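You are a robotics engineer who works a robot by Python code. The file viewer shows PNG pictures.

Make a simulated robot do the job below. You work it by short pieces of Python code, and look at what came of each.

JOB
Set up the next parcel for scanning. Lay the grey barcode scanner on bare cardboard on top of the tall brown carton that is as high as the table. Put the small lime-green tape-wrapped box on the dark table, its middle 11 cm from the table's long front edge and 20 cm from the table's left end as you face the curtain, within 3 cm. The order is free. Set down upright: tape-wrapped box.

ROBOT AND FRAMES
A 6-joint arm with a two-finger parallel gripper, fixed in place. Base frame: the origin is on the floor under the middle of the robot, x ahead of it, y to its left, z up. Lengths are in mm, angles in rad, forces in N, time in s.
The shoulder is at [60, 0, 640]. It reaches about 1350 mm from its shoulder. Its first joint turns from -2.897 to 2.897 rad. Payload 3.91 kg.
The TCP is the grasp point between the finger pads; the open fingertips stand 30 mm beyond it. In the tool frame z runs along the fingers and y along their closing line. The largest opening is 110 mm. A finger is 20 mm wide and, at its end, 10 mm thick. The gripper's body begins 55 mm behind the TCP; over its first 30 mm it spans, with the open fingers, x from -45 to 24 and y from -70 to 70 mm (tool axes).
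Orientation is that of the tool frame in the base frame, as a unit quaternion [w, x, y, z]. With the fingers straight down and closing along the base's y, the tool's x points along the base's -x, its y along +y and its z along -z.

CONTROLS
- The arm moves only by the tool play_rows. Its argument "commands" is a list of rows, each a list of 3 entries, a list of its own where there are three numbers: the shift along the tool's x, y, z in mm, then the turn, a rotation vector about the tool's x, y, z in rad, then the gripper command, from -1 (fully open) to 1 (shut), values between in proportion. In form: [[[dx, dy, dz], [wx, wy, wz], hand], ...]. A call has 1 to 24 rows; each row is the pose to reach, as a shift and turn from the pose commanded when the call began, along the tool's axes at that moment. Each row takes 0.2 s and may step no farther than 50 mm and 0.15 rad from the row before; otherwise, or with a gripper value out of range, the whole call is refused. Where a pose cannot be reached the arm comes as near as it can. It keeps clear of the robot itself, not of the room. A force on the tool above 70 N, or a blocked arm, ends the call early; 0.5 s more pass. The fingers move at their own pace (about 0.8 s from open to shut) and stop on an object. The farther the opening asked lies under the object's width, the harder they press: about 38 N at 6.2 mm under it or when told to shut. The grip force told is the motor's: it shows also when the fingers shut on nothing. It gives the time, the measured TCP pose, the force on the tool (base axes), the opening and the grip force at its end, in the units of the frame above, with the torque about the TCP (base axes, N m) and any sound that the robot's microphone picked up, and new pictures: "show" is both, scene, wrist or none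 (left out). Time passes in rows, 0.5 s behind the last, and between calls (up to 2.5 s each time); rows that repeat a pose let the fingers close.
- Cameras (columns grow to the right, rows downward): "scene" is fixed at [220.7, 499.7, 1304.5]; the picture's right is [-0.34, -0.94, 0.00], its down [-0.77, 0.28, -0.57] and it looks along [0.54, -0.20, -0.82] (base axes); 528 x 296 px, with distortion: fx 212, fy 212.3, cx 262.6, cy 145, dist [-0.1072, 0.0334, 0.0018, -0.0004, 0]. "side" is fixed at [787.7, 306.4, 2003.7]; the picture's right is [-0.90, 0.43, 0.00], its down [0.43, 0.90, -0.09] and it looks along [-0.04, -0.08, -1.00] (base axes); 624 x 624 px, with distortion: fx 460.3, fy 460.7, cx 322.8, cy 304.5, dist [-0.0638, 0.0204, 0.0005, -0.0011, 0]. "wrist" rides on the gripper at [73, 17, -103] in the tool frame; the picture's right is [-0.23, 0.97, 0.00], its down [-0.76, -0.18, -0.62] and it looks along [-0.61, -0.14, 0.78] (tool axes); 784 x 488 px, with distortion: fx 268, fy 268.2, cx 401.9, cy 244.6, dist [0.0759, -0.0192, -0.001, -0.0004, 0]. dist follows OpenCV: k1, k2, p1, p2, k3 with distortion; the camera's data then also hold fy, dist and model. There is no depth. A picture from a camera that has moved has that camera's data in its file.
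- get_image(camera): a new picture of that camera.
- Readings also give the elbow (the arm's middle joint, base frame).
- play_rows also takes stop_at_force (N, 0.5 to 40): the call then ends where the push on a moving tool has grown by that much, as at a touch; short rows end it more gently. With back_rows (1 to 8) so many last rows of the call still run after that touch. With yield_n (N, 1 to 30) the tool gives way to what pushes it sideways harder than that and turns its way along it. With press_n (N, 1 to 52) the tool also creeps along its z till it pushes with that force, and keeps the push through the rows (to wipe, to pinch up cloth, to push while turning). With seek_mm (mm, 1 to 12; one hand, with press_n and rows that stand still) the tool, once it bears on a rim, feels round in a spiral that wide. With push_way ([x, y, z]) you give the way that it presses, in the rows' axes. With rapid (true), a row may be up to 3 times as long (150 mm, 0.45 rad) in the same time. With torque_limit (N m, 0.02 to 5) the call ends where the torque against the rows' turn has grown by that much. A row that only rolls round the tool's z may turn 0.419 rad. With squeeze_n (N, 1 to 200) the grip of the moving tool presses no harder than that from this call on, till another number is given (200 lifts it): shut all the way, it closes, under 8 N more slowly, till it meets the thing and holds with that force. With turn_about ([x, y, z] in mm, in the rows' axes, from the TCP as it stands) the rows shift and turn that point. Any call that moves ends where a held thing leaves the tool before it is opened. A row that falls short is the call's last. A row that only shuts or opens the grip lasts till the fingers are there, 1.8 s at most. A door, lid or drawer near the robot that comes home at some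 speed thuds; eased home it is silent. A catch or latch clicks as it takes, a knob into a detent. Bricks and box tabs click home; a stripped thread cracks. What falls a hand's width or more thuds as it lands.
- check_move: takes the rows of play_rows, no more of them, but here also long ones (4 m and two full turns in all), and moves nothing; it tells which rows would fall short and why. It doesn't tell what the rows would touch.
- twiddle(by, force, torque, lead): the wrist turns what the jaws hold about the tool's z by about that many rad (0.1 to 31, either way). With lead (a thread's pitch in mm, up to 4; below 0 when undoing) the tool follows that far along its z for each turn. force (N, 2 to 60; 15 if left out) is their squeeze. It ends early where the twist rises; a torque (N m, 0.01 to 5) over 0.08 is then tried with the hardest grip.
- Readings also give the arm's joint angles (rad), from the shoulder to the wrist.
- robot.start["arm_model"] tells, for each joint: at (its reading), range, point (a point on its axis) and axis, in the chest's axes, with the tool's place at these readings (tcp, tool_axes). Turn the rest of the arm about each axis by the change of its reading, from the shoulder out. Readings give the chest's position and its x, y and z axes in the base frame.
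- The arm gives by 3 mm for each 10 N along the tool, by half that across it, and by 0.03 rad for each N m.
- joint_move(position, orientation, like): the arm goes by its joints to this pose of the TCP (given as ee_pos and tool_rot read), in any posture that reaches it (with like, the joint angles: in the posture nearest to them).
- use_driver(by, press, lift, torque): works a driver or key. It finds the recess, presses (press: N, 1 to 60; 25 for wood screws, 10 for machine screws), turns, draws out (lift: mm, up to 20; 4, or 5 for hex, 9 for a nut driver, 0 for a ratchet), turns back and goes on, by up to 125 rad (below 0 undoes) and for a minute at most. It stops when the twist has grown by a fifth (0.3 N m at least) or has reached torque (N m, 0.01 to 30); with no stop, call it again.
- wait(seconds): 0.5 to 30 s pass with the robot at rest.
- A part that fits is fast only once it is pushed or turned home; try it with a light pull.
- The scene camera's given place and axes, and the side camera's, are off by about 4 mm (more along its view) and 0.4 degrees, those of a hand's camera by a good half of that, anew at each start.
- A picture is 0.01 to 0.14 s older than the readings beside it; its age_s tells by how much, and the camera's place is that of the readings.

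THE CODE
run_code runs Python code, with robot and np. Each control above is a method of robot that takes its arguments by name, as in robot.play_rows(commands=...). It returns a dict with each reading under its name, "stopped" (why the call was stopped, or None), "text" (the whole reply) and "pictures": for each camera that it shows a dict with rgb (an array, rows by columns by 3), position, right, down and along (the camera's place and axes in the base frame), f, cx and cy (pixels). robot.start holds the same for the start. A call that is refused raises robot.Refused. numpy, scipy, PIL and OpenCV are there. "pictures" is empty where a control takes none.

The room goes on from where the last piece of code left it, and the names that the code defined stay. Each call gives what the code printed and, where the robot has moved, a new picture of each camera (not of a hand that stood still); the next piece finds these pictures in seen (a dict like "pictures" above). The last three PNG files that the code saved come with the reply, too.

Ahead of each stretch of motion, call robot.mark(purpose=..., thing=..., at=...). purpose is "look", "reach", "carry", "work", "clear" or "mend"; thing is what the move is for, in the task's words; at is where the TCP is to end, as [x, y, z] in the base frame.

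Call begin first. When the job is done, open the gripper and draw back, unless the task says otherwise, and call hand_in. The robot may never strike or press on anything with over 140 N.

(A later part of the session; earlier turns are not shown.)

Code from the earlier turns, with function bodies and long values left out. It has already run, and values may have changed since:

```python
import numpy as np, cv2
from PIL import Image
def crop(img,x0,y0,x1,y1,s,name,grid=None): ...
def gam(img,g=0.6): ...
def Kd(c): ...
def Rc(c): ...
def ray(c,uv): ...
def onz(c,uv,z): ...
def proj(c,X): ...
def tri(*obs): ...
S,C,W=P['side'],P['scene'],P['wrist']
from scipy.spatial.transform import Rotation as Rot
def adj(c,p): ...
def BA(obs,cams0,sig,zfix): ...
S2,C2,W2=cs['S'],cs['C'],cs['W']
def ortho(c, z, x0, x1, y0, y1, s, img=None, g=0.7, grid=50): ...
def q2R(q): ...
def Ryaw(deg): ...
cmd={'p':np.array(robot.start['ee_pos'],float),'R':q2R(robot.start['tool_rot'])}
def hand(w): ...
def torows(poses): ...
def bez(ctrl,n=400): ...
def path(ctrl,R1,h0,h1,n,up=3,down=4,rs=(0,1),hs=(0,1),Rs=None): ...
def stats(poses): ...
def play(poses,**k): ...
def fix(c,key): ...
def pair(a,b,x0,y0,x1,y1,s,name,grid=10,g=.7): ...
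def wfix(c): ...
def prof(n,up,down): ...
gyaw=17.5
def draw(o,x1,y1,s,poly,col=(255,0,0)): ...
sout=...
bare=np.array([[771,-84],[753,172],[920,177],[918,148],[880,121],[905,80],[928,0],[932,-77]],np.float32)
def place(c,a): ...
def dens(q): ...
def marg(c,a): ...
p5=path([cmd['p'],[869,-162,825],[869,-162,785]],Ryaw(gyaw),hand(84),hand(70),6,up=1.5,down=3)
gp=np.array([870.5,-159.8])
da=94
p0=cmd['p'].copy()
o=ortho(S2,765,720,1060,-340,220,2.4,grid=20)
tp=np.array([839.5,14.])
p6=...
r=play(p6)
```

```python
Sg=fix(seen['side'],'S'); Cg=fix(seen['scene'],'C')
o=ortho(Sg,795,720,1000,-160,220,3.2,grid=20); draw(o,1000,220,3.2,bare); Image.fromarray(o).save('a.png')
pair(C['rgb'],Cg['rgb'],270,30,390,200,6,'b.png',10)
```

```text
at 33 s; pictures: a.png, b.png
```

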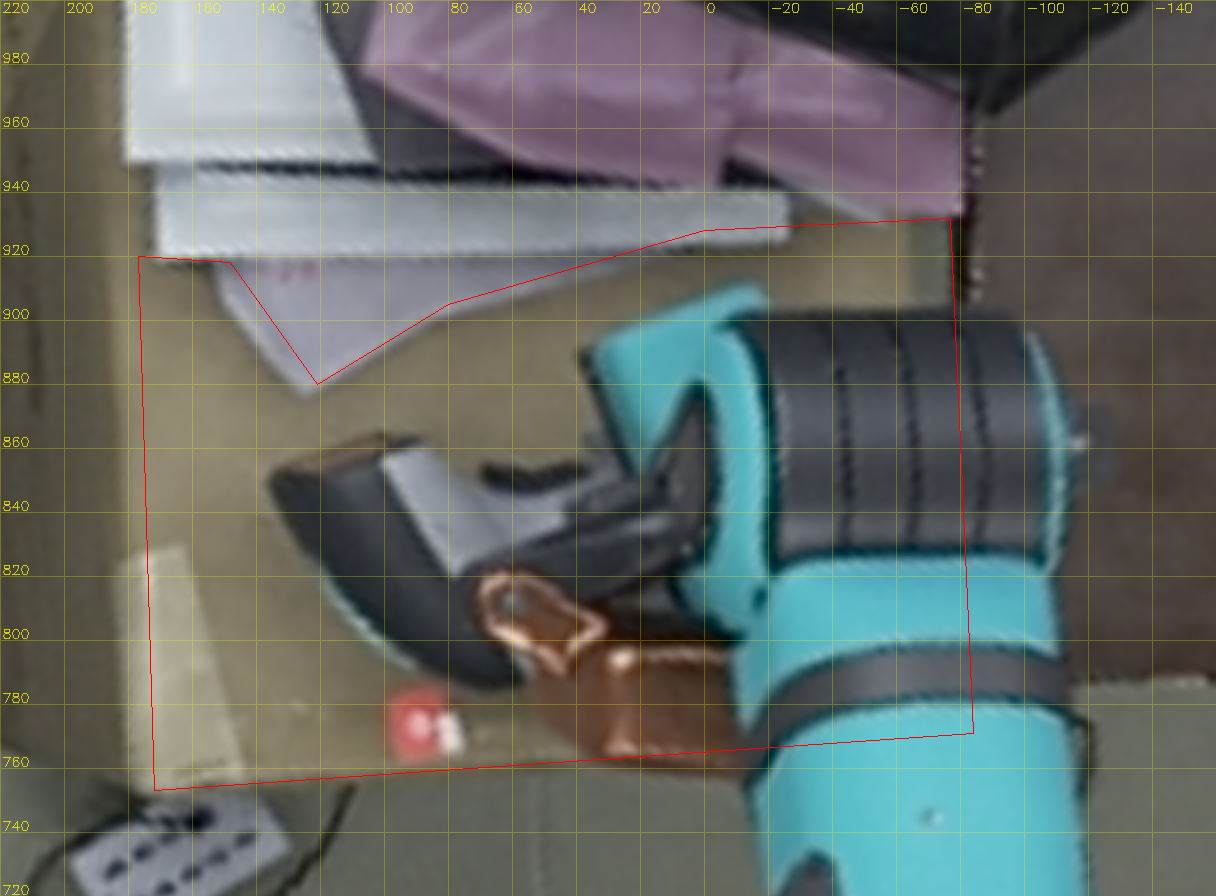

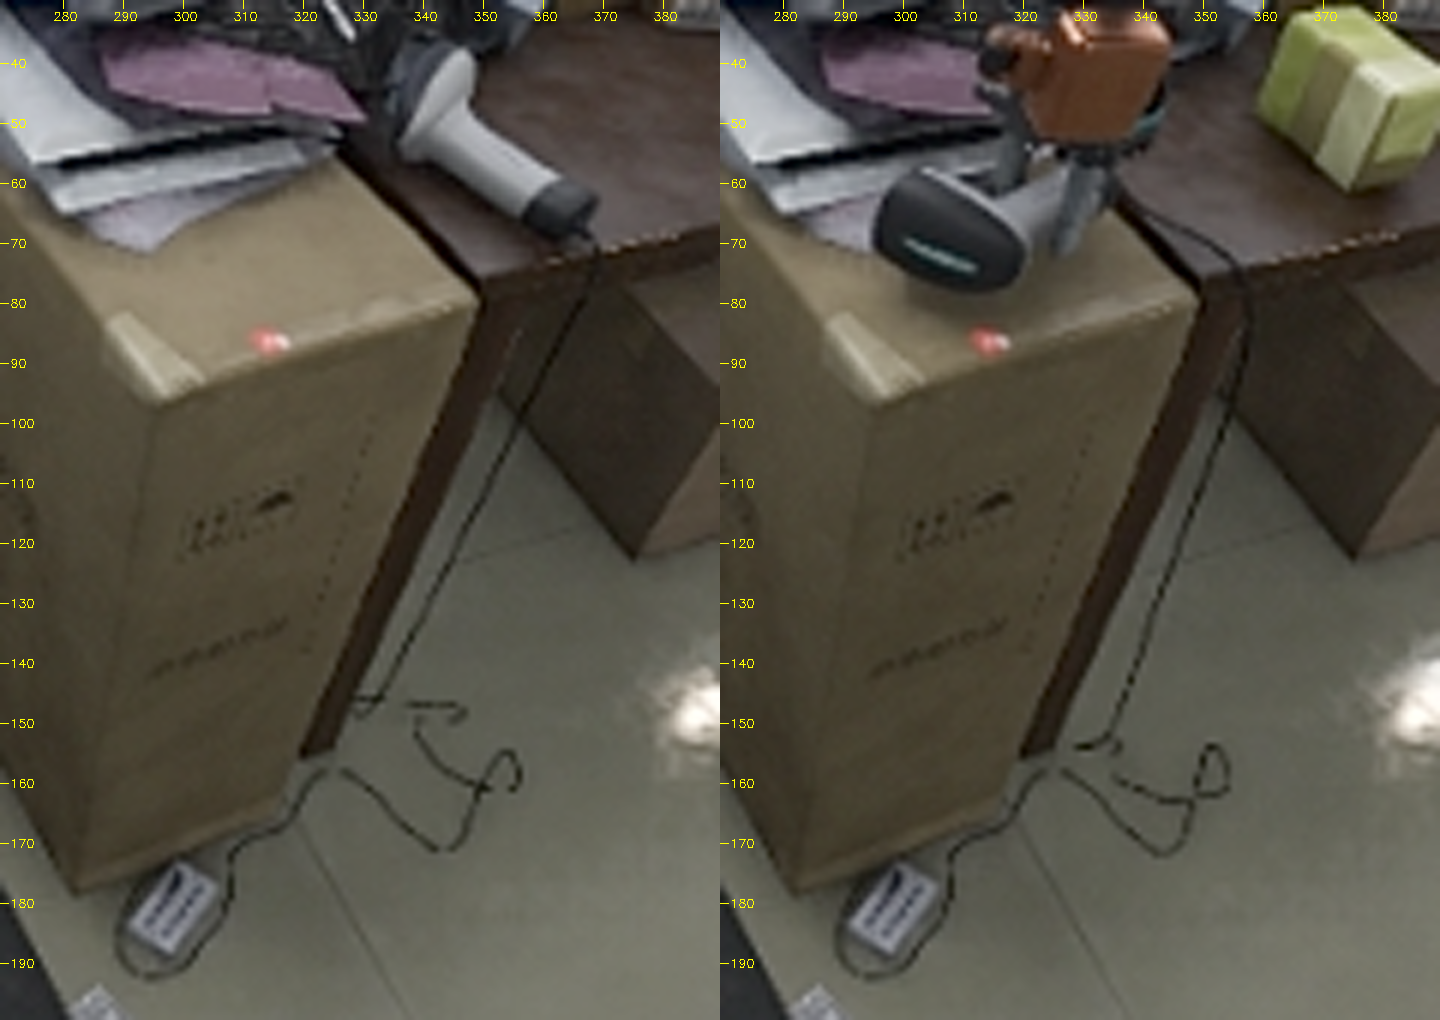

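```python
pd=[(np.array([*tp,z]),cmd['R'],1) for z in [797,793,790,787,784.5,782,780,778]]
r=play(pd,stop_at_force=4)
```

```text
time_s: 35.2
ee_pos: [841.3, 14.7, 785.5]
tool_rot: [-0.001, 0.824, -0.567, -0.002]
contact_force: [-0.3, -0.4, -0.8]
ft_torque: [-0.08, 0.0, 0.02]
grip_width: 39.8
gripper_force: 38.2
joint angles: [-0.017, 0.372, 0.0, 1.62, 0.005, 1.147, -1.925]
elbow: [319.9, 4.0, 1177.3]
joints allow a turn about the tool's z of: [4.887, -1.047]
chest position: [63.7, 0.4, 639.5]
chest axes: [[1.0, 0.0, -0.0048], [0.0, 1.0, -0.0001], [0.0048, 0.0001, 1.0]]
stopped in row 8: the force on the tool changed by as much as was asked; the commanded pose now lies on the row's line, as far along as the tool got
at 35 s; pictures: scene, wrist, side
```

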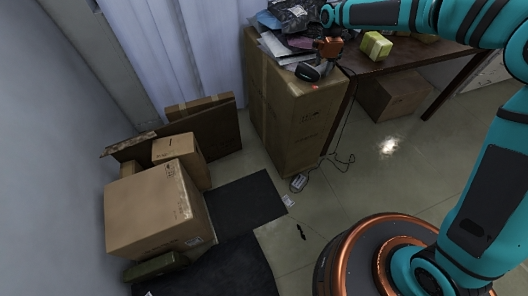

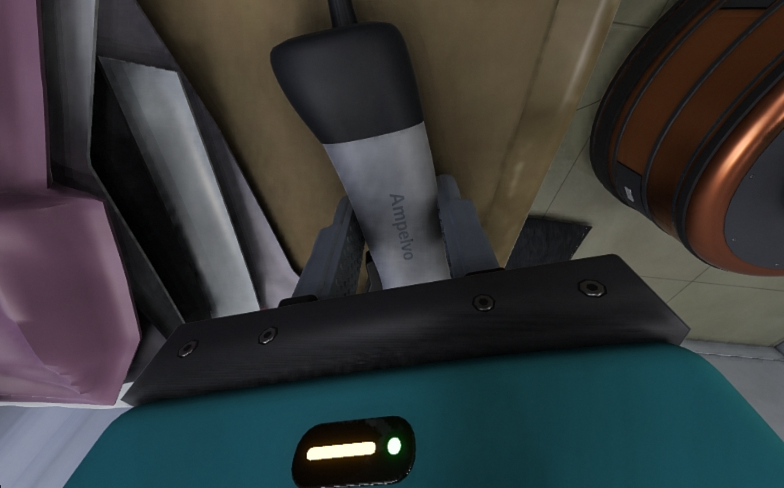

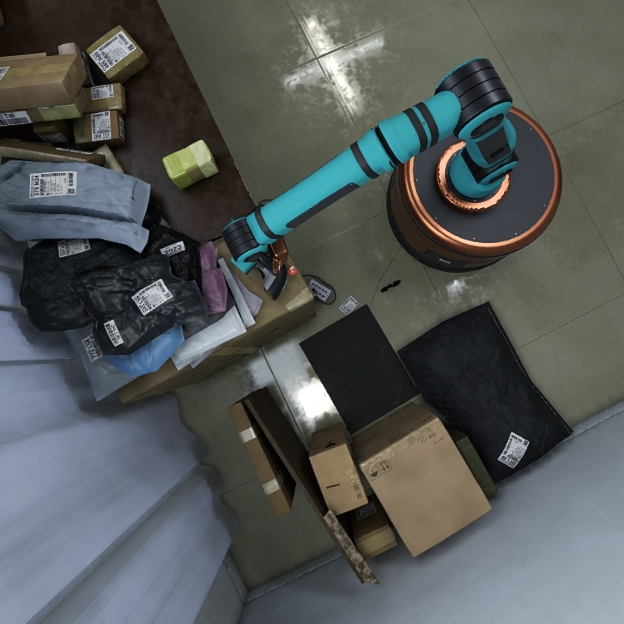

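```python
robot.mark(purpose="clear",thing="grey barcode scanner",at=[690,15,960])
r=play([(cmd['p'],cmd['R'],hand(76))])
p0=cmd['p'].copy()
p7=path([p0,[p0[0],p0[1],850],[p0[0]-5,p0[1],915],[690,15,960]],cmd['R'],hand(76),-1,10,up=3,down=3,hs=(.3,.8))
stats(p7); print(np.array([p for p,_,_ in p7]).round())
if r['grip_width']>68: r=play(p7)
```

```text
time_s: 35.7
ee_pos: [841.4, 14.6, 785.1]
tool_rot: [-0.001, 0.824, -0.567, -0.002]
contact_force: [-1.4, -0.2, 0.5]
mean force: [-0.04, 0.11, -0.66]
ft_torque: [0.0, -0.02, 0.02]
grip_width: 76.0
gripper_force: 0.1
joint angles: [-0.017, 0.372, 0.0, 1.62, 0.005, 1.148, -1.925]
elbow: [319.9, 4.0, 1177.3]
joints allow a turn about the tool's z of: [4.887, -1.047]
chest position: [63.7, 0.3, 639.5]
chest axes: [[1.0, 0.0, -0.0047], [0.0, 1.0, -0.0001], [0.0047, 0.0001, 1.0]]
n 10 max step 36.3 max turn 0.0
[[841.  15. 792.]
 [841.  15. 810.]
 [837.  15. 840.]
 [824.  15. 874.]
 [802.  15. 902.]
 [773.  15. 924.]
 [741.  15. 941.]
 [713.  15. 952.]
 [696.  15. 958.]
 [690.  15. 960.]]
time_s: 38.2
ee_pos: [688.2, 14.0, 959.1]
tool_rot: [-0.001, 0.824, -0.567, -0.002]
contact_force: [-0.2, 0.5, 0.2]
ft_torque: [0.0, 0.03, 0.03]
grip_width: 108.8
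gripper_force: 0.0
joint angles: [-0.021, 0.058, 0.0, 1.71, 0.005, 1.372, -1.92]
elbow: [140.9, 1.5, 1230.3]
joints allow a turn about the tool's z of: [4.887, -1.047]
chest position: [62.1, 0.4, 638.5]
chest axes: [[1.0, 0.0, -0.0032], [0.0, 1.0, 0.0], [0.0032, 0.0, 1.0]]
at 38 s; pictures: scene, wrist, side
```

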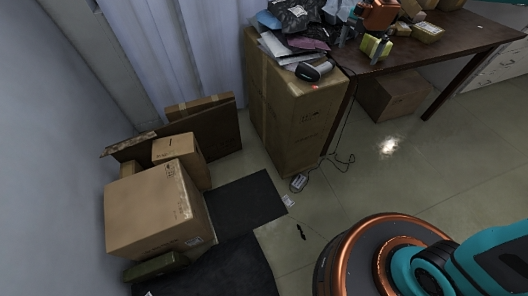

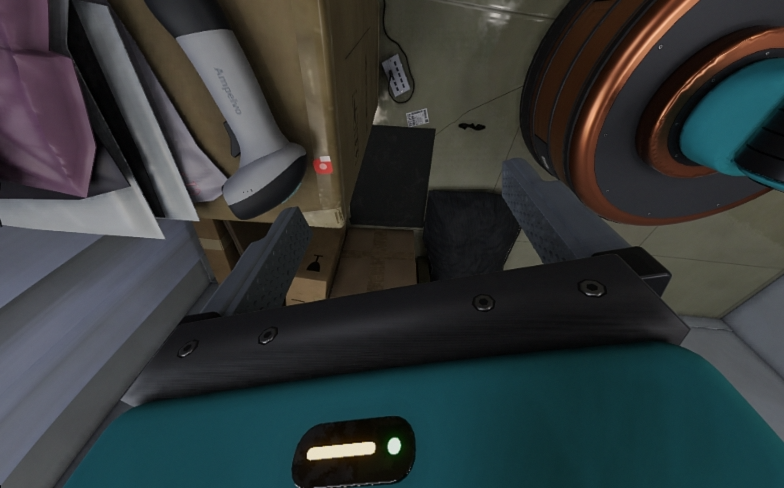

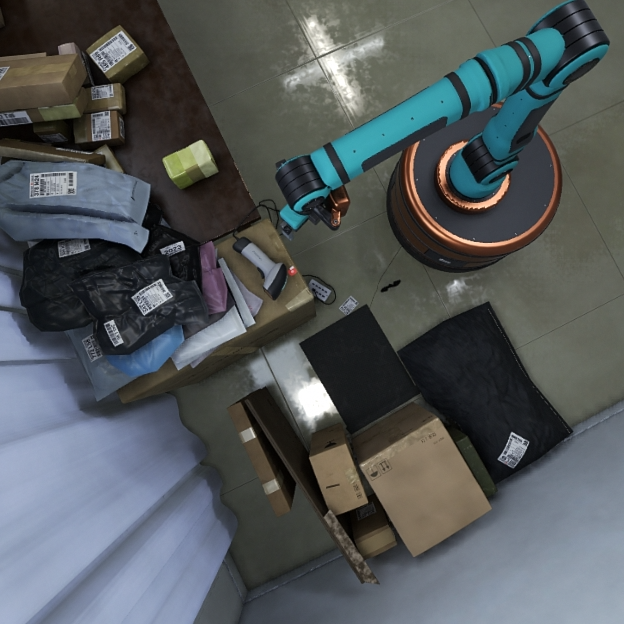

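```python
Sh=fix(robot.get_image(camera='side')['pictures']['side'],'S')
o=ortho(Sh,752,720,1040,-420,220,2.2,grid=20); Image.fromarray(o).save('a.png')
o=ortho(Sh,830,780,1020,-420,-180,3.5,grid=20); draw(o,1020,-180,3.5,[(898+30*np.cos(t),-298+30*np.sin(t)) for t in np.linspace(0,6.28,40)]); Image.fromarray(o).save('b.png')
d=np.abs(cv2.GaussianBlur(Sh['rgb'],(3,3),0).astype(int)-cv2.GaussianBlur(S['rgb'],(3,3),0)).max(2)
Image.fromarray(np.clip(d*4,0,255).astype(np.uint8)).resize((936,936)).save('c.png')
```

```text
at 38 s; pictures: a.png, b.png, c.png
```

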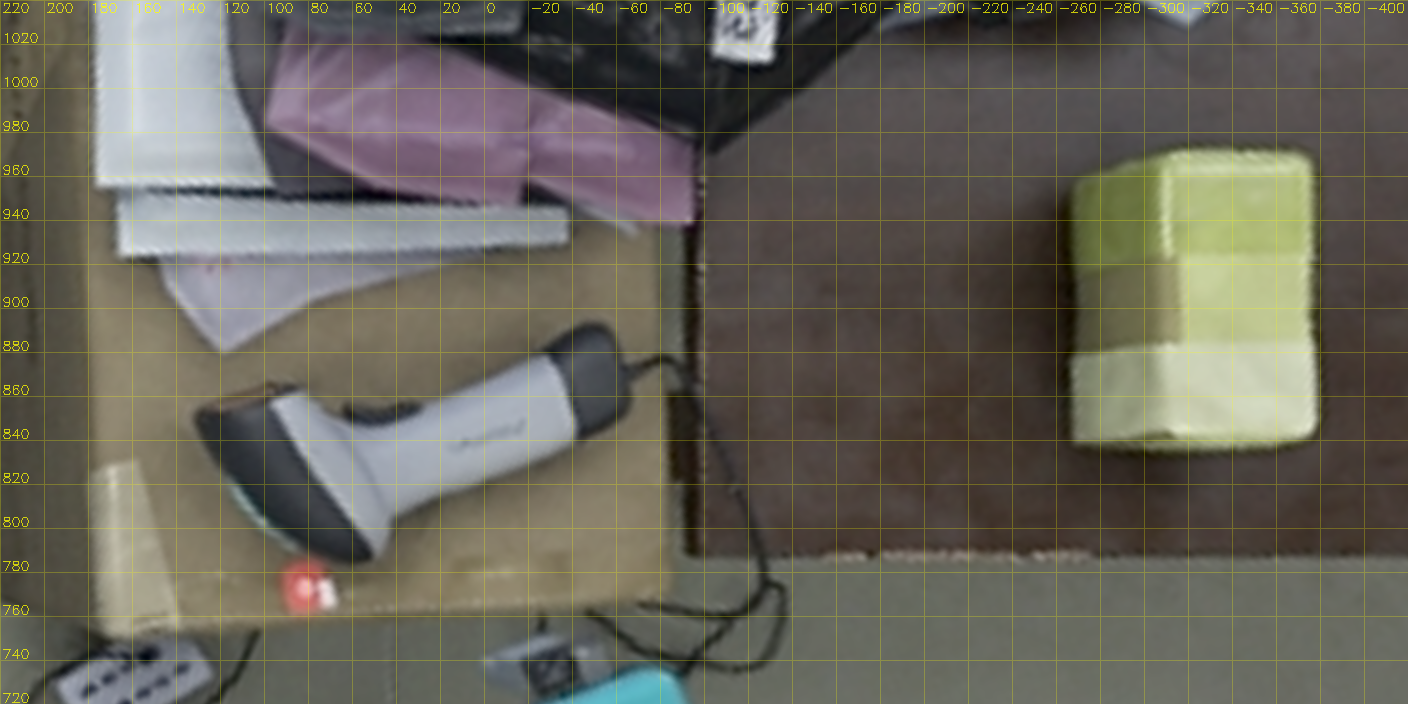

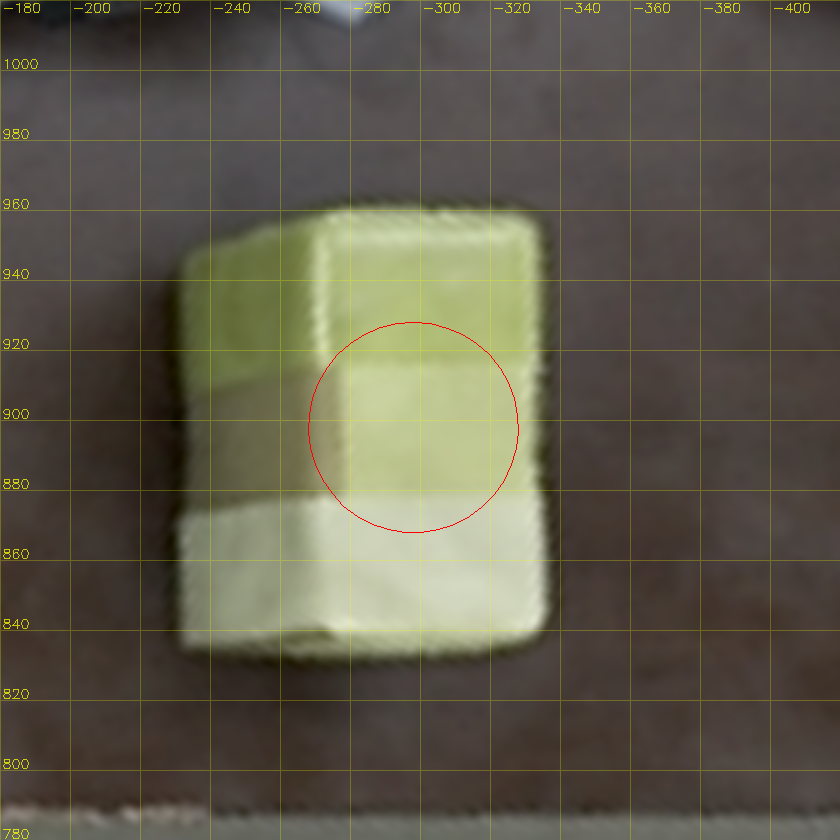

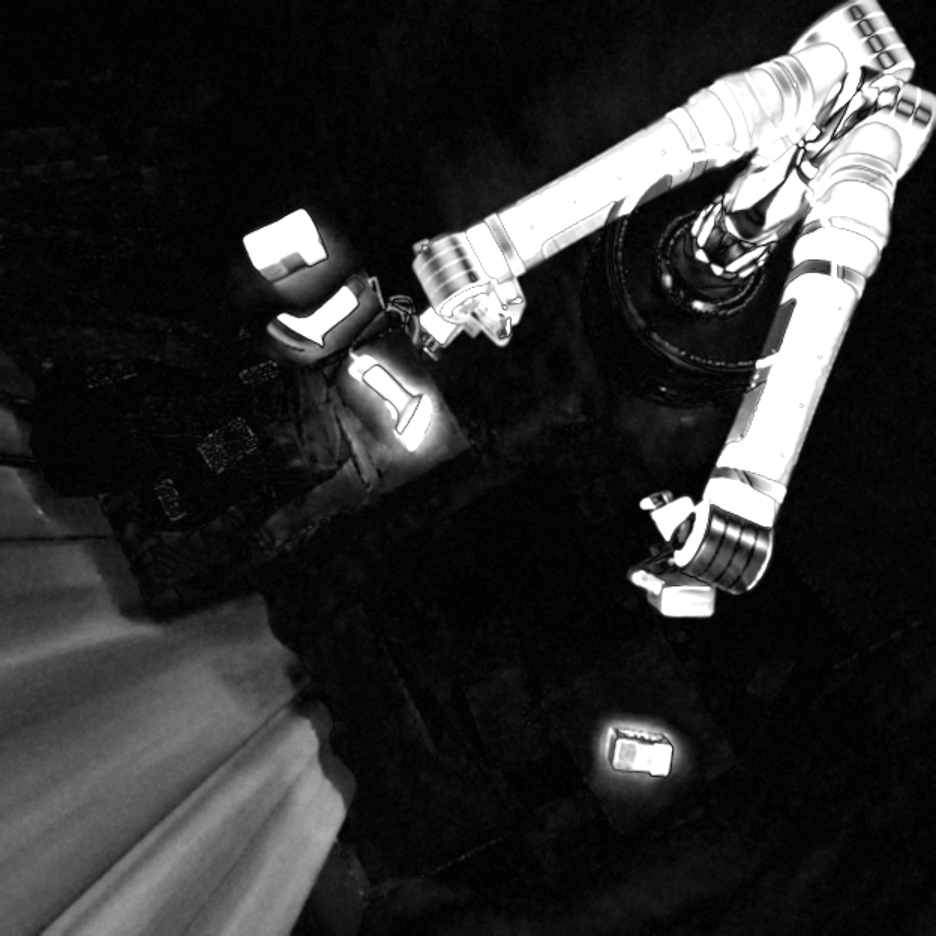

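Request:
hand_in()

```text
Handed in.
```

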